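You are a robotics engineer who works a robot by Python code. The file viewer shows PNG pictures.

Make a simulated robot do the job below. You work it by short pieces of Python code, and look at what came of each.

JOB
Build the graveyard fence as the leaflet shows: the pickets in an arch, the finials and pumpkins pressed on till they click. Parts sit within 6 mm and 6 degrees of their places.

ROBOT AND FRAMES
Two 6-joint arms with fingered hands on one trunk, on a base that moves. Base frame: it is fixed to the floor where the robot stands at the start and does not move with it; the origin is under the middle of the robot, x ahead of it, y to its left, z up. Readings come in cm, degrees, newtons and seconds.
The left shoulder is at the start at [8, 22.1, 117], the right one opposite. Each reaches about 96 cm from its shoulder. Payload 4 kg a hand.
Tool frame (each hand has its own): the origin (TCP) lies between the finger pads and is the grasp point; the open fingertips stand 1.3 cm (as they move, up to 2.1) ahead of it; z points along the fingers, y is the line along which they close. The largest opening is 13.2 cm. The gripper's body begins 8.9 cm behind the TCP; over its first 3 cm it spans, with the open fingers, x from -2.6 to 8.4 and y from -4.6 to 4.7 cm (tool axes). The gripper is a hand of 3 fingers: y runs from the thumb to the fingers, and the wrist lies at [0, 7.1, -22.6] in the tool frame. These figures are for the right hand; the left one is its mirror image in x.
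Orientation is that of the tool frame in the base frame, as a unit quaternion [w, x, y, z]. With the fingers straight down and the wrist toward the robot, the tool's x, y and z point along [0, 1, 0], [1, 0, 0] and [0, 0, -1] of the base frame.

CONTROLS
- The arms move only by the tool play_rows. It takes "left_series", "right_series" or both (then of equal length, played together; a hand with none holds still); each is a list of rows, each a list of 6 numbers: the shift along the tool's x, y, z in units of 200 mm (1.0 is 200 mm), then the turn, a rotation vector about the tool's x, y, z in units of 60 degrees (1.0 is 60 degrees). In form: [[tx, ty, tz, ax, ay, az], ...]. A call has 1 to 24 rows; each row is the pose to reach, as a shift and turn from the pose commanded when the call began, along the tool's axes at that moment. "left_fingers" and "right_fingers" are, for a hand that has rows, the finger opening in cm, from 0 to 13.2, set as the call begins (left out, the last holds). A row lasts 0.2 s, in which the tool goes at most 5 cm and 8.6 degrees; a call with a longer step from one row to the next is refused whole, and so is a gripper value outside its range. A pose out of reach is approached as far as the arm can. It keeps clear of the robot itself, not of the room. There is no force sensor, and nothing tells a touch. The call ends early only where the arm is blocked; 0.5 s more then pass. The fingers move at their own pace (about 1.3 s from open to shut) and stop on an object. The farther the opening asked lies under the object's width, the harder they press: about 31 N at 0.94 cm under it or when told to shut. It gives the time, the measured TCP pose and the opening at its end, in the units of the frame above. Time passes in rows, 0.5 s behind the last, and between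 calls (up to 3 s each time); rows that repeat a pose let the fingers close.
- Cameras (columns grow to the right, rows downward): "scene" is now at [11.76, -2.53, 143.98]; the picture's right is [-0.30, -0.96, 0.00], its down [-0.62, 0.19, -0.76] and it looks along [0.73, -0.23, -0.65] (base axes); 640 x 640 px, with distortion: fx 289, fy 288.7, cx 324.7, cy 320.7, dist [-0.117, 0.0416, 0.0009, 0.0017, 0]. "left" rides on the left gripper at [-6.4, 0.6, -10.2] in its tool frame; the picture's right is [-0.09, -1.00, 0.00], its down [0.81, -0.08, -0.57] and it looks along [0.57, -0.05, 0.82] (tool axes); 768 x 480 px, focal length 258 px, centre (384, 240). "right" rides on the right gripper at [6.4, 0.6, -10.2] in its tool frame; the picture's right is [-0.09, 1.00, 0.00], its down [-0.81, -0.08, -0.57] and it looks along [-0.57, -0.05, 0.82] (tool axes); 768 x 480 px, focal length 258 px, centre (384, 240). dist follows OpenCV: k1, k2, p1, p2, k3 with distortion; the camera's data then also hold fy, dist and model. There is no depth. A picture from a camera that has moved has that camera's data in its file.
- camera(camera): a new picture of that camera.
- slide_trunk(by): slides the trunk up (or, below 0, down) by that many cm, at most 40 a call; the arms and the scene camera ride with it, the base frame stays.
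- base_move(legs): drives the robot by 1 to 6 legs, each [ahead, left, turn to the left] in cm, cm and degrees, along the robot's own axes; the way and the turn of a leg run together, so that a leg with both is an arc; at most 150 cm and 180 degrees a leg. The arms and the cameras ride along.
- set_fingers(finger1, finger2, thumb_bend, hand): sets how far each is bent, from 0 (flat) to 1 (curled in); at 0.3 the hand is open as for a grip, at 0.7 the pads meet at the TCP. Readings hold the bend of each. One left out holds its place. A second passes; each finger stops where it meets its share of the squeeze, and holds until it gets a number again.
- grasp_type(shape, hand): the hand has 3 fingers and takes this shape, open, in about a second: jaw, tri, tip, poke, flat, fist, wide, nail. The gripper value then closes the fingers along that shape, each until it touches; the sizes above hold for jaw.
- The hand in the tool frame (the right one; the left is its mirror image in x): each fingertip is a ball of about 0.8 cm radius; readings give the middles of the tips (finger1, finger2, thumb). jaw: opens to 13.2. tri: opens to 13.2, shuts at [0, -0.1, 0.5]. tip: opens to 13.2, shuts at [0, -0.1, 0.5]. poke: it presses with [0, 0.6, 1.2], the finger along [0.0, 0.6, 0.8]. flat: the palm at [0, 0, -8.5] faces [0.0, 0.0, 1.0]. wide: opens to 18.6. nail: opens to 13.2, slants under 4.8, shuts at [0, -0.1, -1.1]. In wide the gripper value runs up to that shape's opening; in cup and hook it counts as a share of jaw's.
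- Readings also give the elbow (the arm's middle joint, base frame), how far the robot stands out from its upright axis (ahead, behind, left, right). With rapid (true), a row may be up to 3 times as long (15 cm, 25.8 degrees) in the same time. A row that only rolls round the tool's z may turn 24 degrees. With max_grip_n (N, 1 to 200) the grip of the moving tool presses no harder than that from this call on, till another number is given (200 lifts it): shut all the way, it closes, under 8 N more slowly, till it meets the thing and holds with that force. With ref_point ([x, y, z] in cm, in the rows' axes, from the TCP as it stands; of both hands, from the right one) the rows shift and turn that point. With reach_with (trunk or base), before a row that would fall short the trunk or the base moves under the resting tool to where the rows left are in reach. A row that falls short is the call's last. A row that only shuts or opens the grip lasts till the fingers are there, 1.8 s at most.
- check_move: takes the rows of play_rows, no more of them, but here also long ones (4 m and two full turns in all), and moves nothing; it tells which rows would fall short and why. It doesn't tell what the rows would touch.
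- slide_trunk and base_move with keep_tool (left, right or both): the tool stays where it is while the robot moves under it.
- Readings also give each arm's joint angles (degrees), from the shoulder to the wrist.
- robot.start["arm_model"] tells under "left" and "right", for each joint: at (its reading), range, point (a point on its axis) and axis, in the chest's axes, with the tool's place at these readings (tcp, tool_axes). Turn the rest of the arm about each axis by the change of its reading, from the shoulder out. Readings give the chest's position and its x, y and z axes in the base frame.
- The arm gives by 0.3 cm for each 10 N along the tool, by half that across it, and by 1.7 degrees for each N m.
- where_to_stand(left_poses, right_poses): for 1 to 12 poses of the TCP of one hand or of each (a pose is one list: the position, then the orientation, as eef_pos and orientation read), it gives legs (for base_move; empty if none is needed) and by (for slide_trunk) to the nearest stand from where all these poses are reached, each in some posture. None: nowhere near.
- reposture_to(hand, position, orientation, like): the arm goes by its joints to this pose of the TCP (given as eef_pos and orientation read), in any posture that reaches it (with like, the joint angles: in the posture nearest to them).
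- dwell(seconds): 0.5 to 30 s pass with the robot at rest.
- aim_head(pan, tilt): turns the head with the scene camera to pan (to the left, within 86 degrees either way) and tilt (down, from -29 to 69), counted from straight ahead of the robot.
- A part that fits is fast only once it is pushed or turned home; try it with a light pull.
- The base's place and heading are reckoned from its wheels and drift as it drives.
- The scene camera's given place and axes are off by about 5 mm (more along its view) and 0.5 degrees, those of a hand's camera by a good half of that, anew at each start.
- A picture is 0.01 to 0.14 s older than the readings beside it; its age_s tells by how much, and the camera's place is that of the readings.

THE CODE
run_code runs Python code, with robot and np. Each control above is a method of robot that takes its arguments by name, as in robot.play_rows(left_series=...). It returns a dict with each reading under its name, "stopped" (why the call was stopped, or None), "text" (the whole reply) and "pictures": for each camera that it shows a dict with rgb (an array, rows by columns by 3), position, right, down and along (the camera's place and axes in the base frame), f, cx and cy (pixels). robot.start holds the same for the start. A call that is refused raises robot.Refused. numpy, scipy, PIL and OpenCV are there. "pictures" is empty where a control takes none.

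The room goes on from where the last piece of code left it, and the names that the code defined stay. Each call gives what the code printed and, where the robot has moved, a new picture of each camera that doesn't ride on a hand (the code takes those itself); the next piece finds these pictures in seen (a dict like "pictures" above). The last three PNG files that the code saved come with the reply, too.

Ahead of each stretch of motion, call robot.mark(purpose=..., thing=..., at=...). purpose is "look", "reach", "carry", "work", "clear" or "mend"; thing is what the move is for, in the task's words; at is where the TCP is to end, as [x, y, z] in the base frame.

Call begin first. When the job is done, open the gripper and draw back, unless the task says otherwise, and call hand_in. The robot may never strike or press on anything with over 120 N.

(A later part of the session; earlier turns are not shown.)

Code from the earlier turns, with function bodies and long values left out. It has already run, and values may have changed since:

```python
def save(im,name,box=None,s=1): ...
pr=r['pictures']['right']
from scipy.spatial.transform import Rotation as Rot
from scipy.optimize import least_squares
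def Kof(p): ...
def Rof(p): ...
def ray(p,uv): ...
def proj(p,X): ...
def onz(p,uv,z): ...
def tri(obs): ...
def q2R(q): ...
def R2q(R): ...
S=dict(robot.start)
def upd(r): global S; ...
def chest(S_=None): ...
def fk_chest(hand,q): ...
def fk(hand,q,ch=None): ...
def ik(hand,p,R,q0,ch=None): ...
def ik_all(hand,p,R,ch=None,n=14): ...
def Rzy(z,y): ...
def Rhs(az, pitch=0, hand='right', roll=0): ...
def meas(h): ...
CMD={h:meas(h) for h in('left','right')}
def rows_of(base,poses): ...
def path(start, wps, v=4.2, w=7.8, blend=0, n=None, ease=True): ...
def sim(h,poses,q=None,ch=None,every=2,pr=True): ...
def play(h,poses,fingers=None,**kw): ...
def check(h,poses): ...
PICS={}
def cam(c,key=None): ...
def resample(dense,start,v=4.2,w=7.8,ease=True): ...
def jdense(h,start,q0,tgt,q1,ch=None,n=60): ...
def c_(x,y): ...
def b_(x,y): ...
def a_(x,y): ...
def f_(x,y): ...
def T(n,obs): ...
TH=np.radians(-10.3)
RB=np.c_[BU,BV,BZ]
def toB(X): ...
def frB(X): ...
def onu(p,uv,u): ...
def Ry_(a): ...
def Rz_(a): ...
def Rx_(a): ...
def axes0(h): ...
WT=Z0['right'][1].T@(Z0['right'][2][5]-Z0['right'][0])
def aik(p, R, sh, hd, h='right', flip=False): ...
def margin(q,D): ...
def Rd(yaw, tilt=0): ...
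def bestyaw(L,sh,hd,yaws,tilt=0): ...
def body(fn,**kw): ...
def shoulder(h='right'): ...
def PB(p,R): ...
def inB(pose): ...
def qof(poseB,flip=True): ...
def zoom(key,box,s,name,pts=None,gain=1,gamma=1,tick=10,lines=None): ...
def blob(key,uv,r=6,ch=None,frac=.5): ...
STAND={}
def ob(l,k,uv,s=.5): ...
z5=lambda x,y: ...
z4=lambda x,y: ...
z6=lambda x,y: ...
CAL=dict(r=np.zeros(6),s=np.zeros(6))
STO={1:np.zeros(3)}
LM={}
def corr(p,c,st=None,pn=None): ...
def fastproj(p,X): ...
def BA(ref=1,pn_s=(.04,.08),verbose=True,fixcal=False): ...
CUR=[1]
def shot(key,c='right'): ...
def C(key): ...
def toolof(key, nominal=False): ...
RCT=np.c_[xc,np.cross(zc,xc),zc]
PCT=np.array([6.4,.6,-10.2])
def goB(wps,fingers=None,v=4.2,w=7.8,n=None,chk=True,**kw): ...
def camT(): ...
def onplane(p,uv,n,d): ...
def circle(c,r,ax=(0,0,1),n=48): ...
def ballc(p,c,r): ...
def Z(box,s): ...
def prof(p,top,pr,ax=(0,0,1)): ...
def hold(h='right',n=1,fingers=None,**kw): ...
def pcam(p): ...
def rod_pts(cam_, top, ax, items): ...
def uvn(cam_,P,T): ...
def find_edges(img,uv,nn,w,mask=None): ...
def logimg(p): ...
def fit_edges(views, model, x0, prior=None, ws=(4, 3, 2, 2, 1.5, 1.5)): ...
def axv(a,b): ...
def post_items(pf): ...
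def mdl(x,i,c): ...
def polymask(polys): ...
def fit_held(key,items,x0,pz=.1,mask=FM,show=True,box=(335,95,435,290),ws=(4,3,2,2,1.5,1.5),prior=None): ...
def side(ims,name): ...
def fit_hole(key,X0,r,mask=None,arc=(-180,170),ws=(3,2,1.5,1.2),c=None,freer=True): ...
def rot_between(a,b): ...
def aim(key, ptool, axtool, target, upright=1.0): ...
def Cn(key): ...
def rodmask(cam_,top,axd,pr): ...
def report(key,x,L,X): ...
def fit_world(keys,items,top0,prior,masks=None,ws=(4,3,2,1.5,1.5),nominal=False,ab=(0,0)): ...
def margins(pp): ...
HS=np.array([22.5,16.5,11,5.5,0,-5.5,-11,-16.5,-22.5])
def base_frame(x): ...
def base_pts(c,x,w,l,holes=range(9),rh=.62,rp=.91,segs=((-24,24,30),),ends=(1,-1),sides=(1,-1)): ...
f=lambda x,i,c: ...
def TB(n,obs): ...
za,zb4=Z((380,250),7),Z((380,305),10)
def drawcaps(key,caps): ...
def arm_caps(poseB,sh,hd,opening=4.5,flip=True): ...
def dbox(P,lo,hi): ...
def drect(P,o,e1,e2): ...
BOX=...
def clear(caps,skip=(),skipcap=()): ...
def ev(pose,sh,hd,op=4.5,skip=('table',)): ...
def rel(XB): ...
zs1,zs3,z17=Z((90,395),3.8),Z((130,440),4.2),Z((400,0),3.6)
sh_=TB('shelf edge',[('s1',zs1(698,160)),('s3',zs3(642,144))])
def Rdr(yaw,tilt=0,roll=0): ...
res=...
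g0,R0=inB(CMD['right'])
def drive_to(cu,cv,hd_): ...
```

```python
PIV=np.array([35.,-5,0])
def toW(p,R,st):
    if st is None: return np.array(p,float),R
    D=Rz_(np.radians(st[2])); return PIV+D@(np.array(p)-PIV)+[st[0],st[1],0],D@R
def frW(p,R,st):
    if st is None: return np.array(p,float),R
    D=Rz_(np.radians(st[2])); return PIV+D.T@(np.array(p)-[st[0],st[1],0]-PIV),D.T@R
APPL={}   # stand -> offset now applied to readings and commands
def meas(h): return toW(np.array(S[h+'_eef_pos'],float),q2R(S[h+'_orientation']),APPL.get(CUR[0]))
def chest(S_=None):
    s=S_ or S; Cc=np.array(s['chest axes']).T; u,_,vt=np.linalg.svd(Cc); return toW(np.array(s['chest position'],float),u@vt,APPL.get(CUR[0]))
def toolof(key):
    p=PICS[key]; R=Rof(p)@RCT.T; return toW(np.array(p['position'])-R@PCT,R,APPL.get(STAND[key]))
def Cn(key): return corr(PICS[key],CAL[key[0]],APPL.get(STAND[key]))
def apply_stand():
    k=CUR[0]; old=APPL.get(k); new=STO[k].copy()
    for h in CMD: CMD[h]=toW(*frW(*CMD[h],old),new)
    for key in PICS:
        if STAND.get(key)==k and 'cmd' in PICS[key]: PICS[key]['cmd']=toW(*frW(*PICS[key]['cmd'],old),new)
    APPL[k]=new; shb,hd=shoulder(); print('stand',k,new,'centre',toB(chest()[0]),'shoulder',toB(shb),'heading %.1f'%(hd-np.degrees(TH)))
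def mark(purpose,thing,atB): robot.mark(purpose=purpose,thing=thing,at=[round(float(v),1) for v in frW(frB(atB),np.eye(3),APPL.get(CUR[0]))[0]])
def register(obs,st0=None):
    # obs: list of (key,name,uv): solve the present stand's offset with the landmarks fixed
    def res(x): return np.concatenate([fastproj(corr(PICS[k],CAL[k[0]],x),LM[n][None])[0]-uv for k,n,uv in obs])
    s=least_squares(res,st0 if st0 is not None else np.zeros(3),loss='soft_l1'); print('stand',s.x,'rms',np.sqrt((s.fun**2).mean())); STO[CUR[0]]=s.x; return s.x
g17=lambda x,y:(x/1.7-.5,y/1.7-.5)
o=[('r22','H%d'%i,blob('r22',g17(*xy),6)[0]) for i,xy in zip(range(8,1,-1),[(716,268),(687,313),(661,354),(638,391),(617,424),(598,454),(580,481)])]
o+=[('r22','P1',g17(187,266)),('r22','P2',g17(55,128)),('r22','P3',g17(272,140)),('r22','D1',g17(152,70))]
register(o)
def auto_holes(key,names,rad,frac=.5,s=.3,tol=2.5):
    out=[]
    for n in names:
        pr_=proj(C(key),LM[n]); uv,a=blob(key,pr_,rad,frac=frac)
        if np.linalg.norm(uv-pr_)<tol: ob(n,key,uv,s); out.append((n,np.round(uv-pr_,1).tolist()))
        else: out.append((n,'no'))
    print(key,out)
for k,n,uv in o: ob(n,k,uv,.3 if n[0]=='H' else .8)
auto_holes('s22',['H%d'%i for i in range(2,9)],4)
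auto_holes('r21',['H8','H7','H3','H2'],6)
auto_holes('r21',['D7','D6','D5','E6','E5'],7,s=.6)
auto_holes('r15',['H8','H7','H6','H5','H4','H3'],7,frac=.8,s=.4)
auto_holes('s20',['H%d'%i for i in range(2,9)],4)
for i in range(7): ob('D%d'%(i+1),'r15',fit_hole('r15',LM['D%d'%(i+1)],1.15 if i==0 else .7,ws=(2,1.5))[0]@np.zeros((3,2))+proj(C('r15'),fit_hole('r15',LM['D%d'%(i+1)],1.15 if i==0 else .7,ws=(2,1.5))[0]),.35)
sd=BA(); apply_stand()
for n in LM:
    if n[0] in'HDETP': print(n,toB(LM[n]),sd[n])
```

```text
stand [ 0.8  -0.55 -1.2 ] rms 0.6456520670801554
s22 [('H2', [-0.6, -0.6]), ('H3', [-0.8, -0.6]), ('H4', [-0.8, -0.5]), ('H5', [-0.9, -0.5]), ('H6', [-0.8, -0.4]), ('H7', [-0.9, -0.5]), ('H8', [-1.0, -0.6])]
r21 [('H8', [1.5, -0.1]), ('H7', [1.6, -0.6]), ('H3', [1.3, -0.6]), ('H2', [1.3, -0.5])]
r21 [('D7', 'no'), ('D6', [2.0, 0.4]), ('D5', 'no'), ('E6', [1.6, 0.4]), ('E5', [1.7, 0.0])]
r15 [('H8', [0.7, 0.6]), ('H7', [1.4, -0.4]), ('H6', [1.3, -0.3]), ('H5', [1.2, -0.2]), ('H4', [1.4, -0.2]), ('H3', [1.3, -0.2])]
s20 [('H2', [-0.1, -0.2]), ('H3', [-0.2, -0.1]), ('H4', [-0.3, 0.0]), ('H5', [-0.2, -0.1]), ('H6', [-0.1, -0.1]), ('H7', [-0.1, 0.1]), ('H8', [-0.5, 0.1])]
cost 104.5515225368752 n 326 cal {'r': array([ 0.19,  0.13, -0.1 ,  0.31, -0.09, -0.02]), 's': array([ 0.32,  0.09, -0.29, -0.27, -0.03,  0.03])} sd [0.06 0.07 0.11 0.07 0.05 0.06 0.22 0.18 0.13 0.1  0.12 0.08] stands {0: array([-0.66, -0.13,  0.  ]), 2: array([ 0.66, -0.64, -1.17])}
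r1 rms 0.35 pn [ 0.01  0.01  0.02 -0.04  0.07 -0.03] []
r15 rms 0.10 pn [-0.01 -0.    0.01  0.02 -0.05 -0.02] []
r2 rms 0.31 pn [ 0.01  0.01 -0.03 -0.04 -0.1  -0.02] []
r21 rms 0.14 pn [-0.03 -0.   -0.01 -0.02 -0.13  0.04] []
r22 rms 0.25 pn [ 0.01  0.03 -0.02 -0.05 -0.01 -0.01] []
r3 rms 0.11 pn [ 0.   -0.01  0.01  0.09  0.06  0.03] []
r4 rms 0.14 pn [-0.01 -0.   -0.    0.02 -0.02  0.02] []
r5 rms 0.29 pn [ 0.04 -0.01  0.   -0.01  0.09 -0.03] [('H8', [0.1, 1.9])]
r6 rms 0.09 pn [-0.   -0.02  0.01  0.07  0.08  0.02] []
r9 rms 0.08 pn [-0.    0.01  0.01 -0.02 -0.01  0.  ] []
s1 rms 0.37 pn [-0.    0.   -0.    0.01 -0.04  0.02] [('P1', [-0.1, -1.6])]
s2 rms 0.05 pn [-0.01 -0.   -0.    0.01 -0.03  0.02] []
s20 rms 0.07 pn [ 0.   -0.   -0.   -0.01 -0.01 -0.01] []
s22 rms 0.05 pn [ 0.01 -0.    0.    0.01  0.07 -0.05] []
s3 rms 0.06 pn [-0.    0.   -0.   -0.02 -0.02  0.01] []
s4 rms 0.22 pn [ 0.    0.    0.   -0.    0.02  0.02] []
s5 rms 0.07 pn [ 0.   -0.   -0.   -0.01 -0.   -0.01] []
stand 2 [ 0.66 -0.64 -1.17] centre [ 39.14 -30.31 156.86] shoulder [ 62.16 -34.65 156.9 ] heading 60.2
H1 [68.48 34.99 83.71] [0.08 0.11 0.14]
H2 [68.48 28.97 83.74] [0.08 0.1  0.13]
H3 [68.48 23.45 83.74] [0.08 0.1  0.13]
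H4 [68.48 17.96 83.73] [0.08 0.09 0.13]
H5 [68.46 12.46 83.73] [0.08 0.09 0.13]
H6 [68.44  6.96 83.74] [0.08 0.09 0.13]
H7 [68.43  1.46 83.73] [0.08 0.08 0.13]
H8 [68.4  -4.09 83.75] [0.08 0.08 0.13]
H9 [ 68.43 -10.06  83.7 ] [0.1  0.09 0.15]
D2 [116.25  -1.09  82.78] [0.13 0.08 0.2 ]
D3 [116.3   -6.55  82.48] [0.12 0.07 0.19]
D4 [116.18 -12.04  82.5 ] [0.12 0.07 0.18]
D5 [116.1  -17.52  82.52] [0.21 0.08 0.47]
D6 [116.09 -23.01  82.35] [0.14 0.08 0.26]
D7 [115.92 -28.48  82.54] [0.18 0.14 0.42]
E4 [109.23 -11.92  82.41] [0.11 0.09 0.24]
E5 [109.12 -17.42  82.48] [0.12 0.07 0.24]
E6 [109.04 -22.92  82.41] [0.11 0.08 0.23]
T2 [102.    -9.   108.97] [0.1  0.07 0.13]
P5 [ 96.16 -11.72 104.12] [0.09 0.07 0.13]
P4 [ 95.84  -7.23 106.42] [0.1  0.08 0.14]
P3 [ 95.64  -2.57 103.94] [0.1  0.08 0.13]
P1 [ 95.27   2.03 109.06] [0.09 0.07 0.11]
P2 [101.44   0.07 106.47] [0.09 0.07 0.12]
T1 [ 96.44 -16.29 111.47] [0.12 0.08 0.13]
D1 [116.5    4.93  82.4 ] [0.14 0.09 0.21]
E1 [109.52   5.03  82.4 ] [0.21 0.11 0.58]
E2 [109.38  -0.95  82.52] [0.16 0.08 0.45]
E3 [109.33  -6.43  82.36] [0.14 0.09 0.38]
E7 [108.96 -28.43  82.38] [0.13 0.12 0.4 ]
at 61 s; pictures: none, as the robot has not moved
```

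```python
def shB_(): 
    shb,hd=shoulder(); return toB(shb),hd-np.degrees(TH)
def audit(pp,op=4.5,skip=(),held=None,dz=0,pr=True):
    sh,hd=shB_(); sh=sh+[0,0,dz]; worst=(99,); wm=99
    for i,x in enumerate(pp):
        P=inB(x); caps,q,D=arm_caps(P,sh,hd,op)
        for k,(a,b,r) in (held or {}).items(): caps[k]=(P[0]+P[1]@a,P[0]+P[1]@b,r)
        c=clear(caps,skip); m=margin(q,D); wm=min(wm,m); worst=min(worst,c[0])
        if pr: print(i,P[0],'m %.0f D %.1f'%(m,D),q[[0,3,4,5,6]].round(0),c[:2])
    print('rows',len(pp),'min margin %.1f'%wm,'worst',worst); return wm,worst
sh,hd=shB_()
for dz in(0,-2,-4):
    for t in(0,3):
        print(dz,t,ev((np.array([116.13,-17.6,82.45]),Rdr(-.85,t,8)),sh+[0,0,dz],hd,5.2,skip=('table','rack')))
zoom('s22',(380,400,520,540),8,'a.png',gamma=.8)
```

```text
0 0 (0.2, (1.2, 'sill', 'palm'))
0 3 (2.4, (1.9, 'sill', 'palm'))
-2 0 (7.4, (1.2, 'sill', 'palm'))
-2 3 (9.8, (1.9, 'sill', 'palm'))
-4 0 (14.5, (1.2, 'sill', 'palm'))
-4 3 (17.0, (0.8, 'leaf', 'fore1'))
at 61 s; pictures: a.png
```

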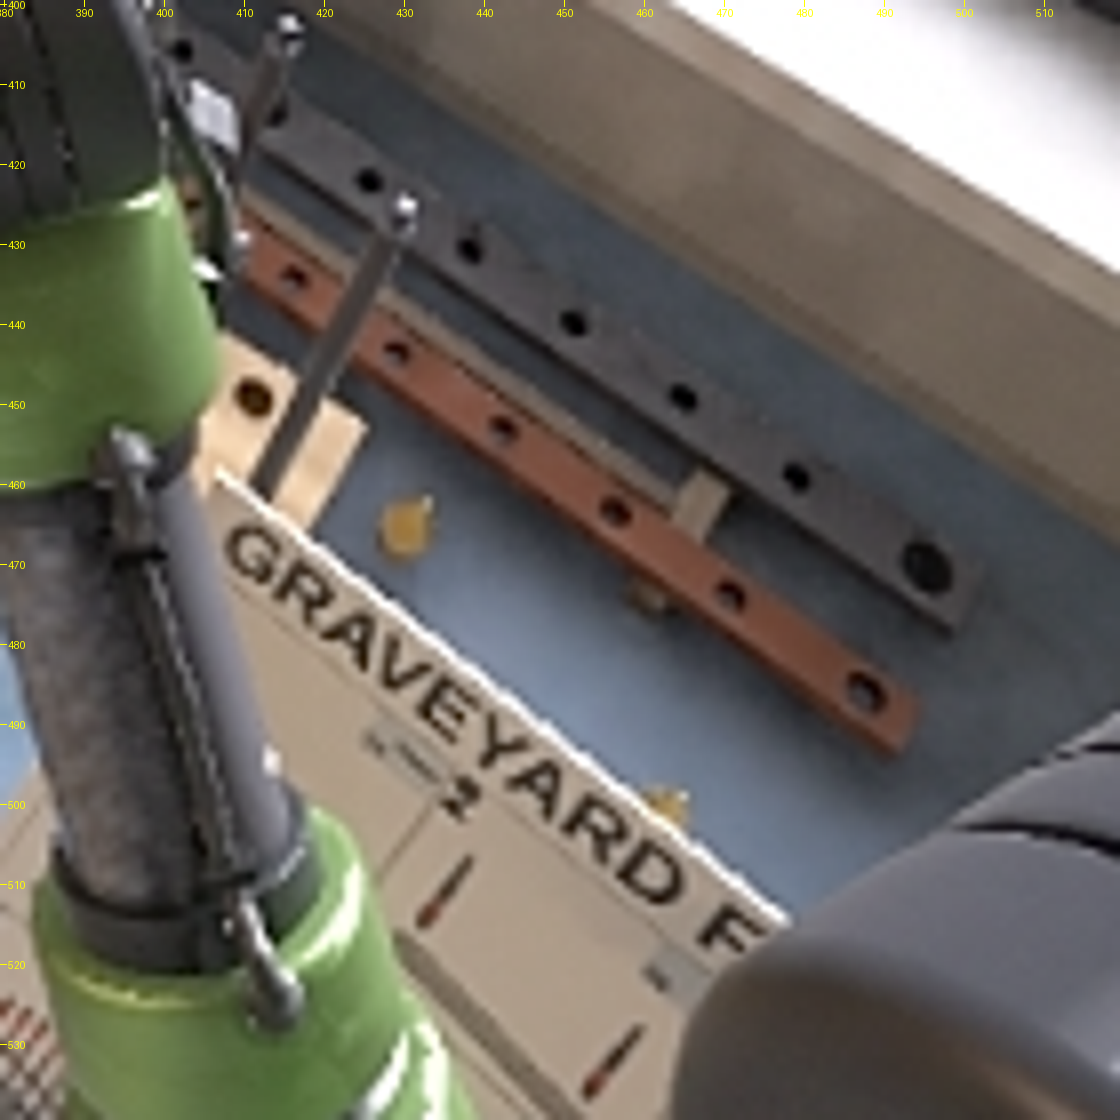

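```python
for i,xy in zip(range(4,10),[(369,180),(470,248),(573,323),(683,397),(796,477),(927,567)]): ob('D%d'%i,'s22',Z((380,400),8)(*xy),.35)
for i,xy in zip(range(4,10),[(293,279),(397,352),(505,428),(616,511),(731,594),(866,691)]): ob('E%d'%i,'s22',Z((380,400),8)(*xy),.45)
ob('T1','s22',Z((380,400),8)(406,207),.5);ob('T2','s22',Z((380,400),8)(290,29),.5)
sd=BA(verbose=False); apply_stand()
for pre in'DE':
    P=np.array([toB(LM[pre+str(i)]) for i in range(1,10)]); a=np.polyfit(HS,P[:,0],1); print(pre,'u',a,'v',np.mean(P[:,1]-HS),'z',P[:,2].round(2),np.degrees(a[0]))
print('finial',toB(onz(C('s22'),Z((380,400),8)(665,808),82)),toB(onz(C('s22'),Z((380,400),8)(404,530),81.5)))
Rg=Rdr(-.9,3,8); gD=np.array([116.13,-17.6,81.95])-Rg@[0,0,.48]
g0,R0=inB(CMD['right'])
wps=[(np.array([95,-11,120.]),Rdr(15,2,4)),(np.array([110,-17,113.]),Rg),(np.array([112,-17.6,100.]),Rg),(gD+[-1.3,0,9],Rg),(gD+[0,0,4],Rg)]
pp=path(CMD['right'],[PB(*w) for w in wps])
audit(pp+[PB(gD,Rg)],5.4,skip=('table',))
r=check('right',pp+[PB(gD,Rg)])
```

```text
stand 2 [ 0.67 -0.62 -1.17] centre [ 39.14 -30.29 156.86] shoulder [ 62.16 -34.63 156.9 ] heading 60.2
D u [  0.02 116.06] v -17.525747347970928 z [82.39 82.77 82.47 82.5  82.63 82.34 82.51 82.72 82.71] 1.0704773525786773
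E u [  0.02 109.11] v -17.415407606773897 z [82.38 82.5  82.34 82.4  82.48 82.45 82.39 82.51 82.87] 1.0866232436452397
finial [ 99.06 -35.43  82.  ] [102.45 -21.69  81.5 ]
0 [ 80.61  -6.63 118.27] m 7 D 31.9 [  -2.  140.  -18. -100. -159.] [(12.7, 'lanR', 'f1c'), (13.2, 'postR', 'f2c')]
1 [ 84.65  -7.74 119.3 ] m 8 D 32.3 [   6.  139.  -16. -100. -161.] [(13.0, 'lanR', 'f1c'), (13.5, 'P1', 'thc')]
2 [ 88.61  -8.91 119.81] m 10 D 33.2 [  12.  137.  -14.  -99. -162.] [(11.4, 'T1', 'thc'), (12.5, 'P4', 'thc')]
3 [ 92.46 -10.14 119.98] m 10 D 34.6 [  18.  135.  -13.  -97. -162.] [(9.7, 'T1', 'thc'), (11.1, 'T2', 'thc')]
4 [ 96.26 -11.45 119.94] m 10 D 36.4 [  24.  132.  -12.  -95. -162.] [(7.8, 'T1', 'f1c'), (10.0, 'T2', 'thc')]
5 [100.51 -13.11 119.06] m 10 D 39.0 [  30.  127.  -10.  -92. -162.] [(6.1, 'T1', 'f1c'), (9.4, 'T2', 'thc')]
6 [104.75 -14.86 117.38] m 10 D 42.3 [  35.  120.   -8.  -87. -162.] [(5.9, 'T1', 'f1c'), (8.2, 'T2', 'f2c')]
7 [108.2  -16.3  115.19] m 12 D 45.4 [  38.  114.   -8.  -82. -160.] [(7.5, 'T1', 'f2c'), (7.5, 'T2', 'f2c')]
8 [110.09 -17.03 112.79] m 14 D 47.7 [  40.  109.   -9.  -77. -158.] [(7.4, 'T2', 'f2c'), (7.9, 'T1', 'f2b')]
9 [110.82 -17.28 109.32] m 15 D 49.9 [  41.  105.   -8.  -71. -157.] [(7.0, 'T2', 'f2b'), (7.8, 'T1', 'f2a')]
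10 [111.31 -17.46 104.82] m 16 D 52.7 [  41.   98.   -9.  -64. -156.] [(7.0, 'T2', 'f2a'), (7.9, 'T1', 'f2a')]
11 [111.93 -17.59 100.34] m 16 D 55.8 [  41.   91.   -9.  -56. -156.] [(5.9, 'sill', 'thc'), (7.4, 'T1', 'fore3')]
12 [113.08 -17.66  96.37] m 17 D 59.2 [  42.   82.   -9.  -49. -155.] [(3.5, 'sill', 'thb'), (5.0, 'T1', 'fore3')]
13 [114.49 -17.67  92.44] m 18 D 62.8 [  43.   71.  -10.  -42. -154.] [(1.6, 'sill', 'tha'), (3.6, 'T1', 'fore3')]
14 [115.61 -17.67  88.44] m 20 D 66.3 [  43.   58.  -12.  -33. -152.] [(1.2, 'sill', 'tha'), (3.5, 'T1', 'fore3')]
15 [116.1  -17.67  86.42] m 17 D 68.1 [  43.   51.  -13.  -28. -150.] [(1.5, 'sill', 'tha'), (3.7, 'T1', 'fore2')]
16 [116.1  -17.67  82.42] m 3 D 71.0 [  43.   32.  -22.  -17. -141.] [(1.9, 'sill', 'palm'), (3.7, 'T1', 'fore2')]
rows 17 min margin 2.5 worst (1.2, 'sill', 'tha')
every row is in reach
right fingertips at the last pose, as now bent (base frame): [[107.5, -37.0, 81.5], [107.9, -34.7, 81.9], [114.5, -37.1, 82.2]]
at 61 s; pictures: scene
```

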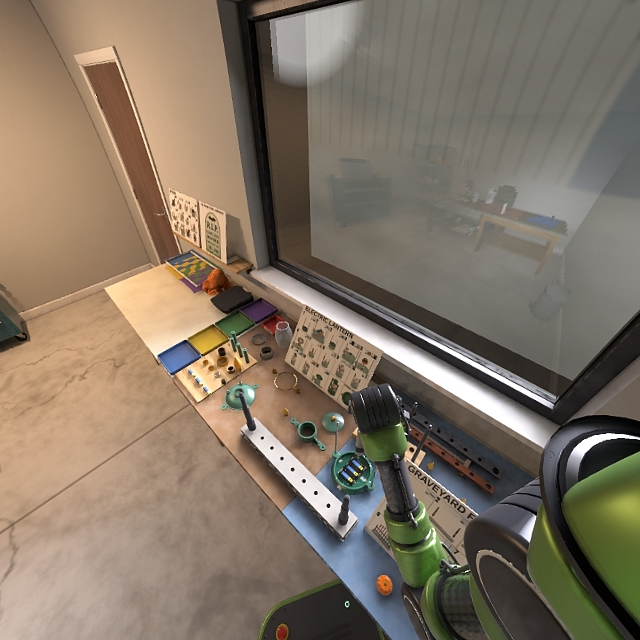

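```python
wps=[(np.array([95,-11,120.]),Rdr(15,2,4)),(np.array([110,-17,113.]),Rg),(np.array([111.8,-17.6,100.]),Rg),(np.array([113.3,-17.65,91.]),Rg)]
pp=path(CMD['right'],[PB(*w) for w in wps]); audit(pp,5.4,skip=('table',),pr=False)
mark('reach','dark lower rail',gD)
play('right',pp,fingers=5.6)
shot('r23'); shot('s23','scene')
sill=[proj(Cn('r23'),frB([[122.2,v,z] for v in np.linspace(-20,40,30)])) for z in(98.4,95.9)]
zoom('r23',(0,0,768,480),1.8,'a.png',pts=proj(Cn('r23'),np.array([LM[n] for n in LM if n[0] in'DE'])),tick=50,lines=sill,gamma=.7)
zoom('s23',(380,360,560,600),5,'b.png',gamma=.8)
```

```text
rows 15 min margin 7.2 worst (2.6, 'T1', 'fore3')
right t 65.3 at [108.34 -38.09  90.94] dev [ 0.02 -0.47 -0.06] rot dev [-0.07  0.12 -0.02] open 5.55 chest z 156.91
at 65 s; pictures: scene, a.png, b.png
```

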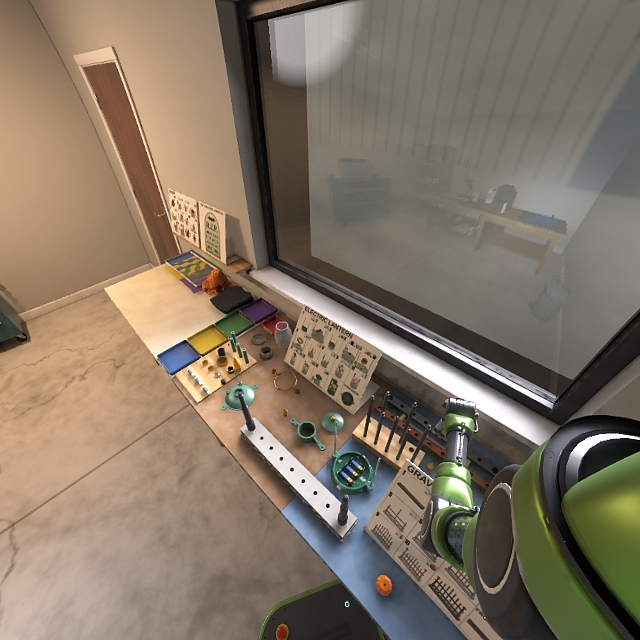

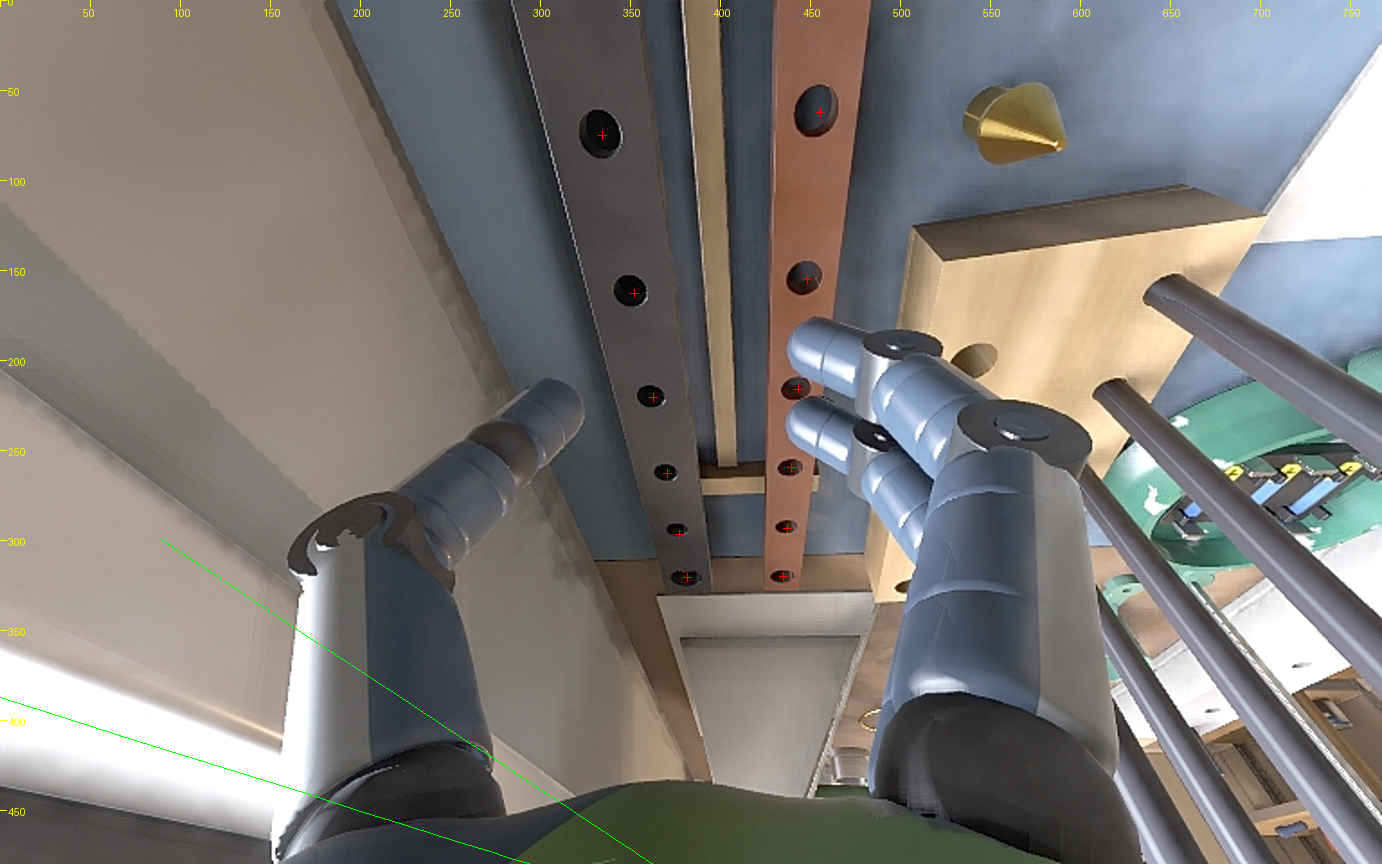

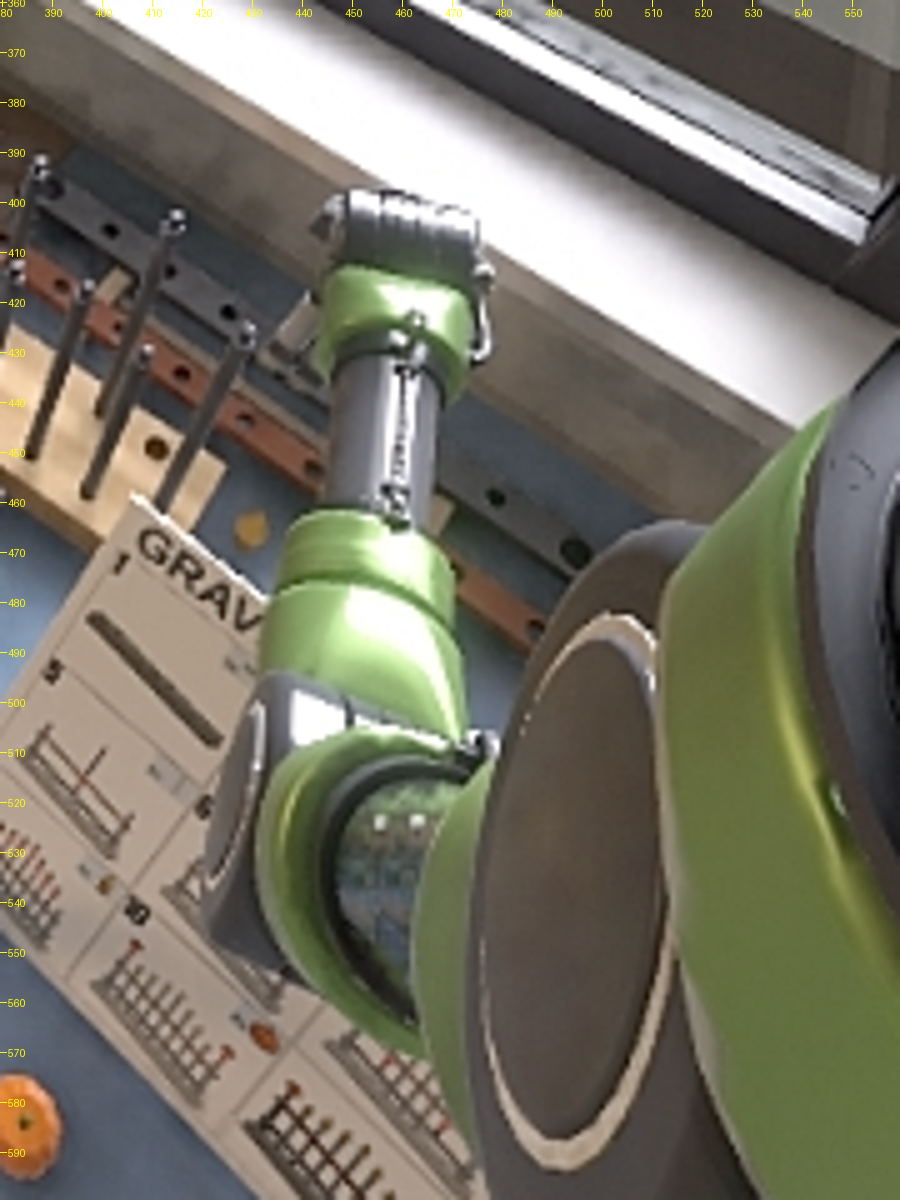

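```python
def edge_uz(obs):
    A=[];b=[]
    for k,uv in obs:
        c=Cn(k); d=ray(c,uv)@RB; o=toB(c['position']); n=np.array([d[2],-d[0]]); n/=np.linalg.norm(n); A.append(n); b.append(n@o[[0,2]])
    x=np.linalg.lstsq(np.array(A),np.array(b),rcond=None)[0]; return x,np.array(A)@x-b
h=lambda x,y:(x/1.8-.5,y/1.8-.5)
print('sill top',edge_uz([('r23',h(0,647)),('r23',h(280,752)),('r4',za(300,442)),('r6',h(0,100)),('r6',h(425,475))]))
print('sill bottom',edge_uz([('r23',h(0,368)),('r23',h(297,592)),('r4',za(300,493))]))
def rail_pts(c,o,R,w,rs,holes,segs,end=True):
    # o: centre of the top face, R columns: across, along (toward the left post), up
    eu,evv=R[:,0],R[:,1]; P=[];T=[]
    for a,b,n,sg in segs: s=np.linspace(a,b,n); P.append(o+sg*w*eu+np.outer(s,evv)); T.append(np.tile(evv,(n,1)))
    for i in holes:
        t=np.linspace(0,2*np.pi,17)[:-1]; r=rs[0] if i in(0,8) else rs[1]
        P.append(o+HS[i]*evv+r*(np.outer(np.cos(t),eu)+np.outer(np.sin(t),evv))); T.append(np.outer(-np.sin(t),eu)+np.outer(np.cos(t),evv))
    return np.vstack(P),np.vstack(T)
def railR(x): return RB@Rot.from_euler('ZXY',x[3:6],degrees=True).as_matrix()
c=pcam(Cn('r23')); ims=[]; RF={}
for nm,x0,w,rs,holes,segs in[('D',[116.1,-17.5,82.45,-1,0,0],1.75,(1.15,.68),range(6),[(-8,23,30,1),(-8,23,30,-1)]),('E',[109.2,-17.4,82.45,-1,0,0],1.22,(.85,.68),(0,1,2,4,5),[(-8,1,10,1),(-8,1,10,-1),(11,23,12,1),(11,23,12,-1)])]:
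    f=lambda x,i,c:rail_pts(c,frB(x[:3]),railR(x),x[6],x[7:9],holes,segs)
    x,sd,e=fit_edges([(c,logimg(PICS['r23']),None)],f,np.r_[x0,w,rs],lambda x:[x[4]/.3,x[5]/.3],ws=(4,3,2,1.5,1.5)); print(nm,x,sd,e); RF[nm]=x
    ims.append(fastproj(c,f(x,0,c)[0]))
zoom('r23',(270,0,500,340),3.6,'a.png',pts=np.vstack(ims),gamma=.6,tick=20)
zoom('r23',(520,30,610,110),9,'b.png')
print(inB(toolof('r23'))[0],inB(CMD['right'])[0],np.degrees(Rot.from_matrix(toolof('r23')[1]@CMD['right'][1].T).as_rotvec()))
```

```text
sill top (array([122.92,  97.78]), array([-0.01, -0.03, -0.14, -0.17,  0.34]))
sill bottom (array([122.49,  95.15]), array([-0.02,  0.02,  0.  ]))
D [116.25 -17.53  82.39  -0.7    0.05  -0.06   1.81   1.14   0.67] [0.02 0.03 0.06 0.06 0.15 0.31 0.01 0.03 0.01] 0.15202020587227993
E [109.23 -17.45  82.41  -0.77  -0.05  -0.05   1.3    0.85   0.69] [0.01 0.02 0.05 0.05 0.14 0.31 0.01 0.03 0.01] 0.13824081930338583
[113.48 -18.17  90.85] [113.3  -17.65  91.  ] [-0.26  0.22  0.04]
at 65 s; pictures: a.png, b.png
```

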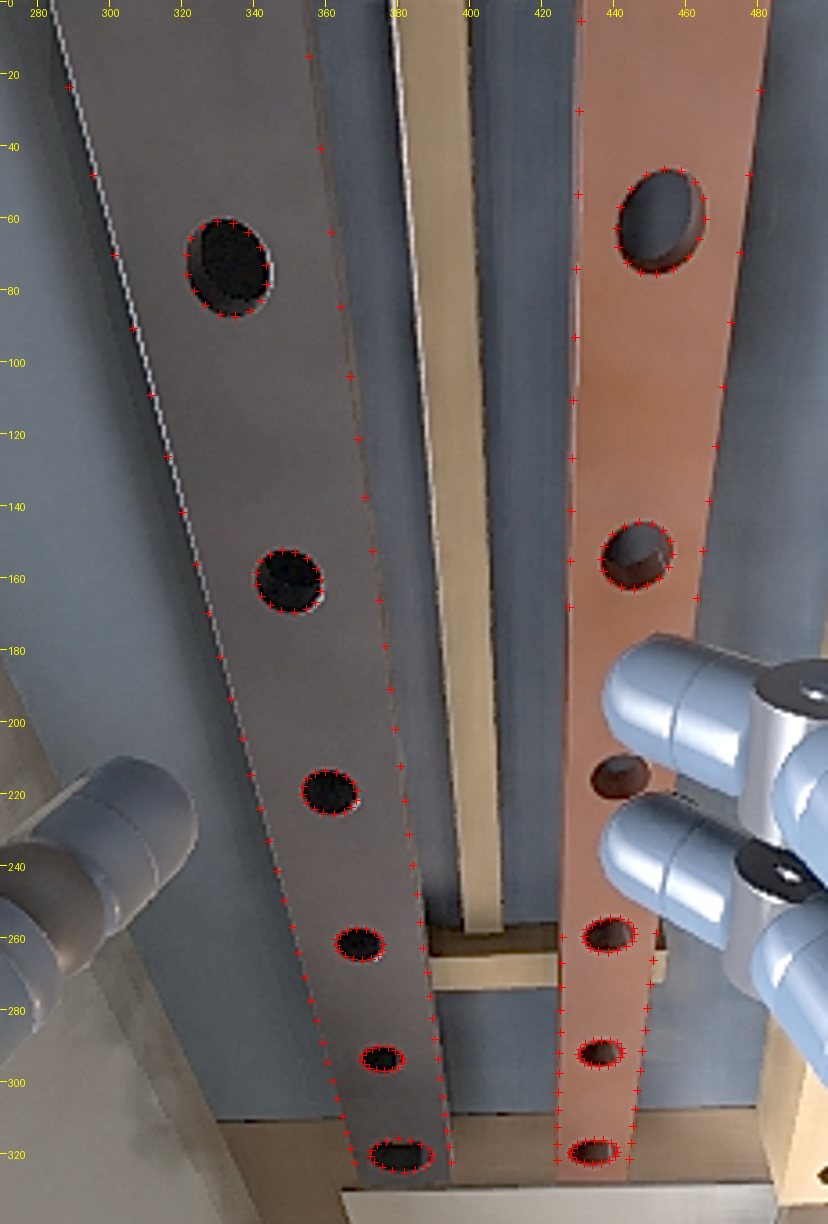

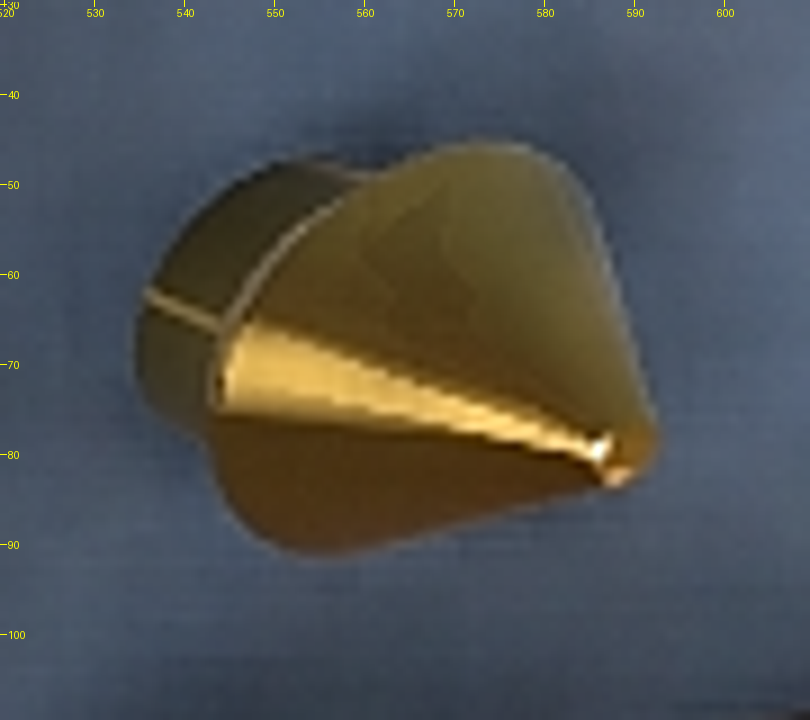

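```python
BOX['sill']=([122.5,-52,95.1],[140,90,98.0])
def resync(key):
    a=toolof(key); b=meas('right'); CMD['right']=((a[0]+b[0])/2,Rot.from_matrix([a[1],b[1],CMD['right'][1]]).mean().as_matrix())
resync('r23')
def trunk(by):
    r=upd(robot.slide_trunk(by=float(by)))
    for h_ in CMD: CMD[h_]=(CMD[h_][0]+[0,0,by],CMD[h_][1])
    print('trunk',r['stopped'],S['chest position'],'dev',meas('right')[0]-CMD['right'][0])
Rg=Rdr(-.7,.5,7); gD=np.array([116.25,-17.6,81.98])-Rg@[0,0,.47]
g0,R0=inB(CMD['right'])
st=(CMD['right'][0]-[0,0,1.5],CMD['right'][1])
pp=path(st,[PB(gD+[-.3,0,4],Rg),PB(gD+[0,0,1.8],Rg),PB(gD,Rg)],v=2.2)
m,w=audit(pp,5.6,skip=('table',),dz=-1.5)
assert m>3 and w[0]>.8
trunk(-1.5)
play('right',pp)
shot('r24')
c=pcam(Cn('r24')); f=lambda x,i,c:rail_pts(c,frB(x[:3]),railR(x),1.8,(1.15,.68),(0,1,2,3,4,5),[(-7,-3,8,1),(-7,-3,8,-1),(3,23,20,1),(3,23,20,-1)])
x,sd,e=fit_edges([(c,logimg(PICS['r24']),None)],f,RF['D'][:6],lambda x:[x[4]/.3,x[5]/.3],ws=(5,3,2,1.5,1.5)); print(x,sd,e)
pa,Ra=inB(toolof('r24')); print('tips rel. to rail top centre',[(pa+Ra@t_-x[:3]).round(2) for t_ in S['right_fingertips']])
zoom('r24',(230,0,560,440),2.8,'a.png',pts=fastproj(c,f(x,0,c)[0]),gamma=.6,tick=20)
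```

```text
0 [114.34 -17.96  88.75] m 19 D 64.0 [  42.   67.  -11.  -39. -153.] [(2.4, 'sill', 'tha'), (3.0, 'T1', 'fore3')]
1 [115.64 -17.71  87.24] m 20 D 66.3 [  43.   59.  -11.  -36. -152.] [(1.6, 'sill', 'tha'), (3.6, 'leaf', 'fore1')]
2 [116.14 -17.65  85.44] m 18 D 68.0 [  43.   51.  -13.  -32. -151.] [(1.7, 'sill', 'tha'), (3.7, 'wall', 'tha')]
3 [116.25 -17.66  83.44] m 10 D 69.5 [  43.   43.  -15.  -27. -149.] [(1.7, 'sill', 'palm'), (3.6, 'wall', 'tha')]
4 [116.25 -17.66  82.45] m 7 D 70.2 [  43.   39.  -16.  -24. -147.] [(1.7, 'sill', 'palm'), (3.6, 'wall', 'tha')]
rows 5 min margin 6.6 worst (1.6, 'sill', 'tha')
trunk None [33.28, -36.61, 155.49] dev [-0.12 -0.02  0.08]
right t 68.5 at [111.1  -38.14  82.5 ] dev [-0.12  0.02  0.05] rot dev [-0.14 -0.18 -0.14] open 5.55 chest z 155.49
[116.16 -17.58  82.47  -0.9   -0.01  -0.23] [0.   0.01 0.02 0.03 0.06 0.53] 0.13954636668717146
tips rel. to rail top centre [array([-3.76, -1.16, -0.76]), array([-3.58,  1.18, -0.43]), array([ 3.68, -0.13, -0.33])]
at 68 s; pictures: scene, a.png
```

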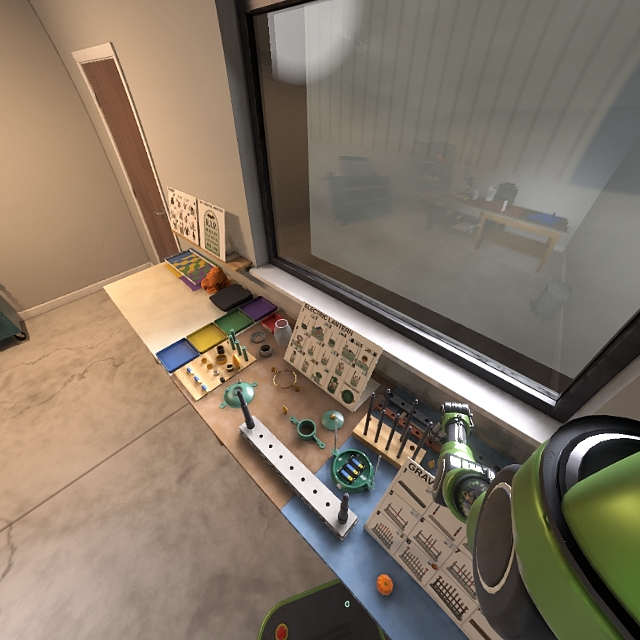

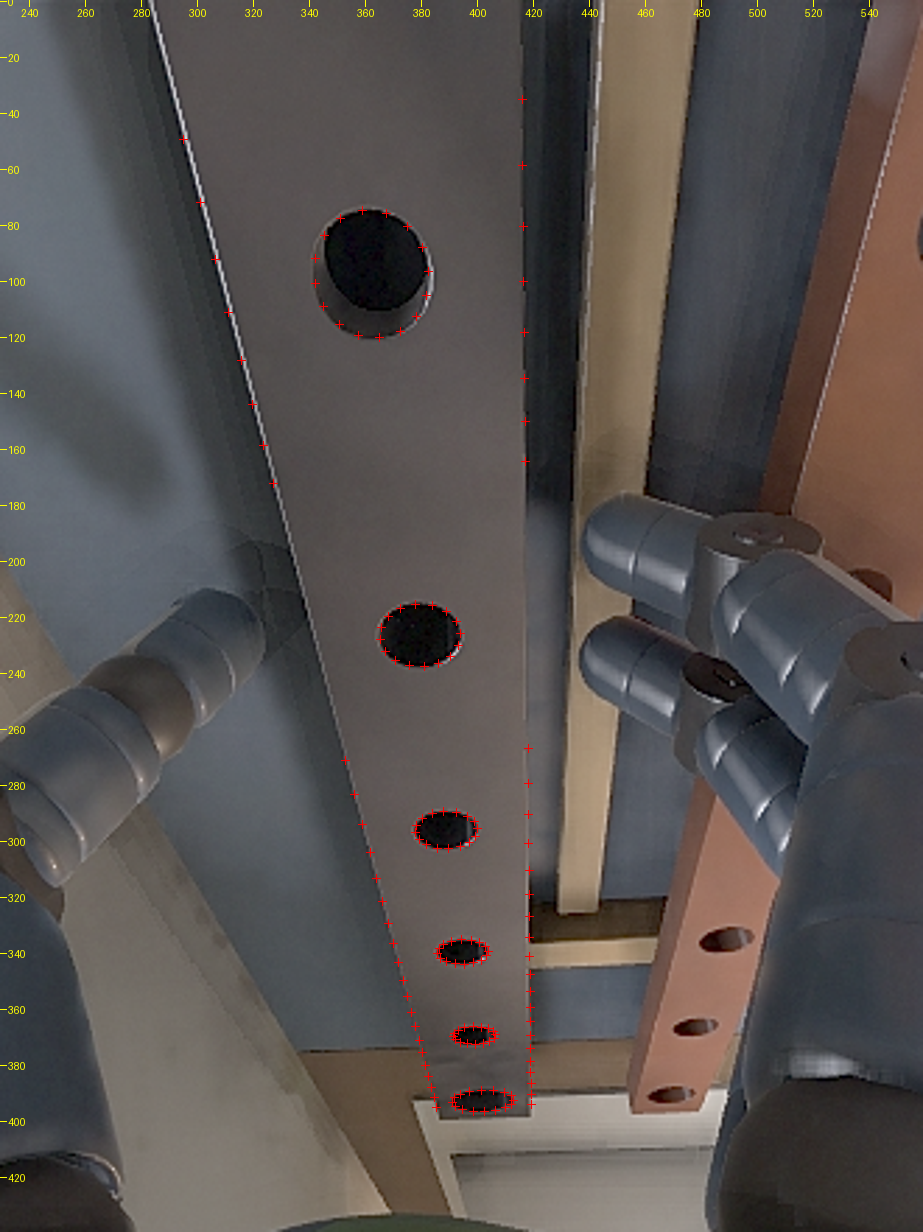

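```python
z24=Z((230,0),2.8); c=Cn('r24')
tp=toB(onz(c,z24(805,180),82.45)); bt=toB(onu(c,z24(815,200),0)*0+onu(c,z24(800,265),tp[0])); print(tp,bt)
tp=toB(onz(c,z24(868,190),82.45)); print(tp,toB(onu(c,z24(826,190),tp[0])))
tp=toB(onz(c,z24(648,1060),82.45)); print(tp,toB(onu(c,z24(634,1060),tp[0])))
zoom('r24',(480,0,600,200),5,'a.png',gamma=.6,tick=10)
```

```text
[111.17 -23.51  82.45] [111.17 -22.74  82.77]
[110.46 -23.34  82.45] [110.46 -23.19  81.39]
[110.7    1.56  82.45] [110.7    4.74  81.3 ]
at 68 s; pictures: a.png
```

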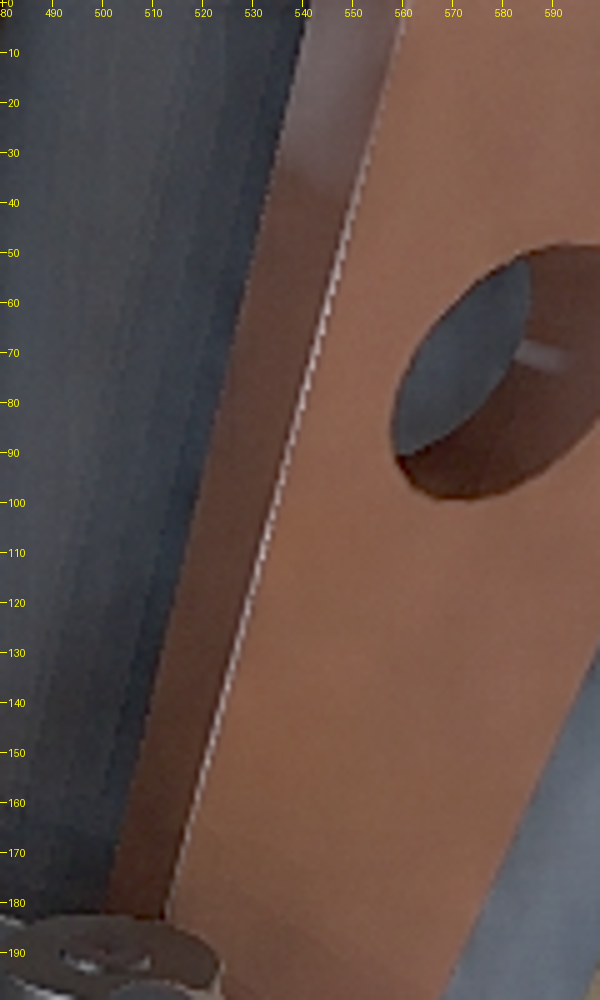

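```python
hold(fingers=0); print(S['right_fingertips'])
mark('carry','dark lower rail',[68.4,12.4,88.5])
g0,R0=inB(CMD['right'])
play('right',[PB(g0+d,R0) for d in([0,0,.7],[0,0,2],[-.4,0,3.8],[-1,0,5.2])])
shot('r25'); print(S['right_fingertips'])
RT0=np.array([[0,-1,0],[-1,0,0],[0,0,-1.]]).T   # rail axes (across, along, up) in the tool
def railT(x): return RT0@Rot.from_euler('ZXY',x[3:6],degrees=True).as_matrix()
def fit_rail_held(key,x0,w,rs,mask=None,ws=(6,4,3,2,1.5,1.5),holes=(0,1,2,3,4,5),segs=[(-7,-2.5,10,1),(-7,-3,8,-1),(5,23,20,1),(5,23,20,-1)]):
    ct=pcam(camT()); f=lambda x,i,c:rail_pts(c,x[:3],railT(x),w,rs,holes,segs)
    x,sd,e=fit_edges([(ct,logimg(PICS[key]),mask)],f,x0,lambda x:[(x[5]-x0[5])/3],ws=ws); print(key,'rail in tool',x,'sd',sd,'med %.2f'%e)
    return x,fastproj(ct,f(x,0,ct)[0])
x0=np.r_[Ra.T@(x[:3]-pa),Rot.from_matrix(RT0.T@Ra.T@RB.T@railR(x)).as_euler('ZXY',degrees=True)]; print('before',x0)
xr25,P_=fit_rail_held('r25',x0,1.8,(1.15,.68))
zoom('r25',(230,0,560,440),2.8,'a.png',pts=P_,gamma=.6,tick=20)
```

```text
right t 70.2 at [111.1  -38.15  82.48] dev [-0.12  0.01  0.03] rot dev [-0.14 -0.18 -0.14] open 3.2 chest z 155.49
[[1.21, 2.33, 0.59], [-1.14, 2.37, 0.48], [-0.01, -2.26, 0.32]]
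right t 71.7 at [110.04 -38.07  87.8 ] dev [-0.19 -0.09  0.15] rot dev [-0.14 -0.18 -0.14] open 3.2 chest z 155.49
[[1.21, 2.33, 0.59], [-1.23, 2.29, 0.49], [-0.01, -2.26, 0.32]]
before [-0.1  -0.04  0.04  0.03 -6.91  0.52]
r25 rail in tool [-0.11  0.02 -0.04 -0.2  -6.81 -3.65] sd [0.01 0.01 0.02 0.03 0.06 0.87] med 0.14
at 72 s; pictures: scene, a.png
```

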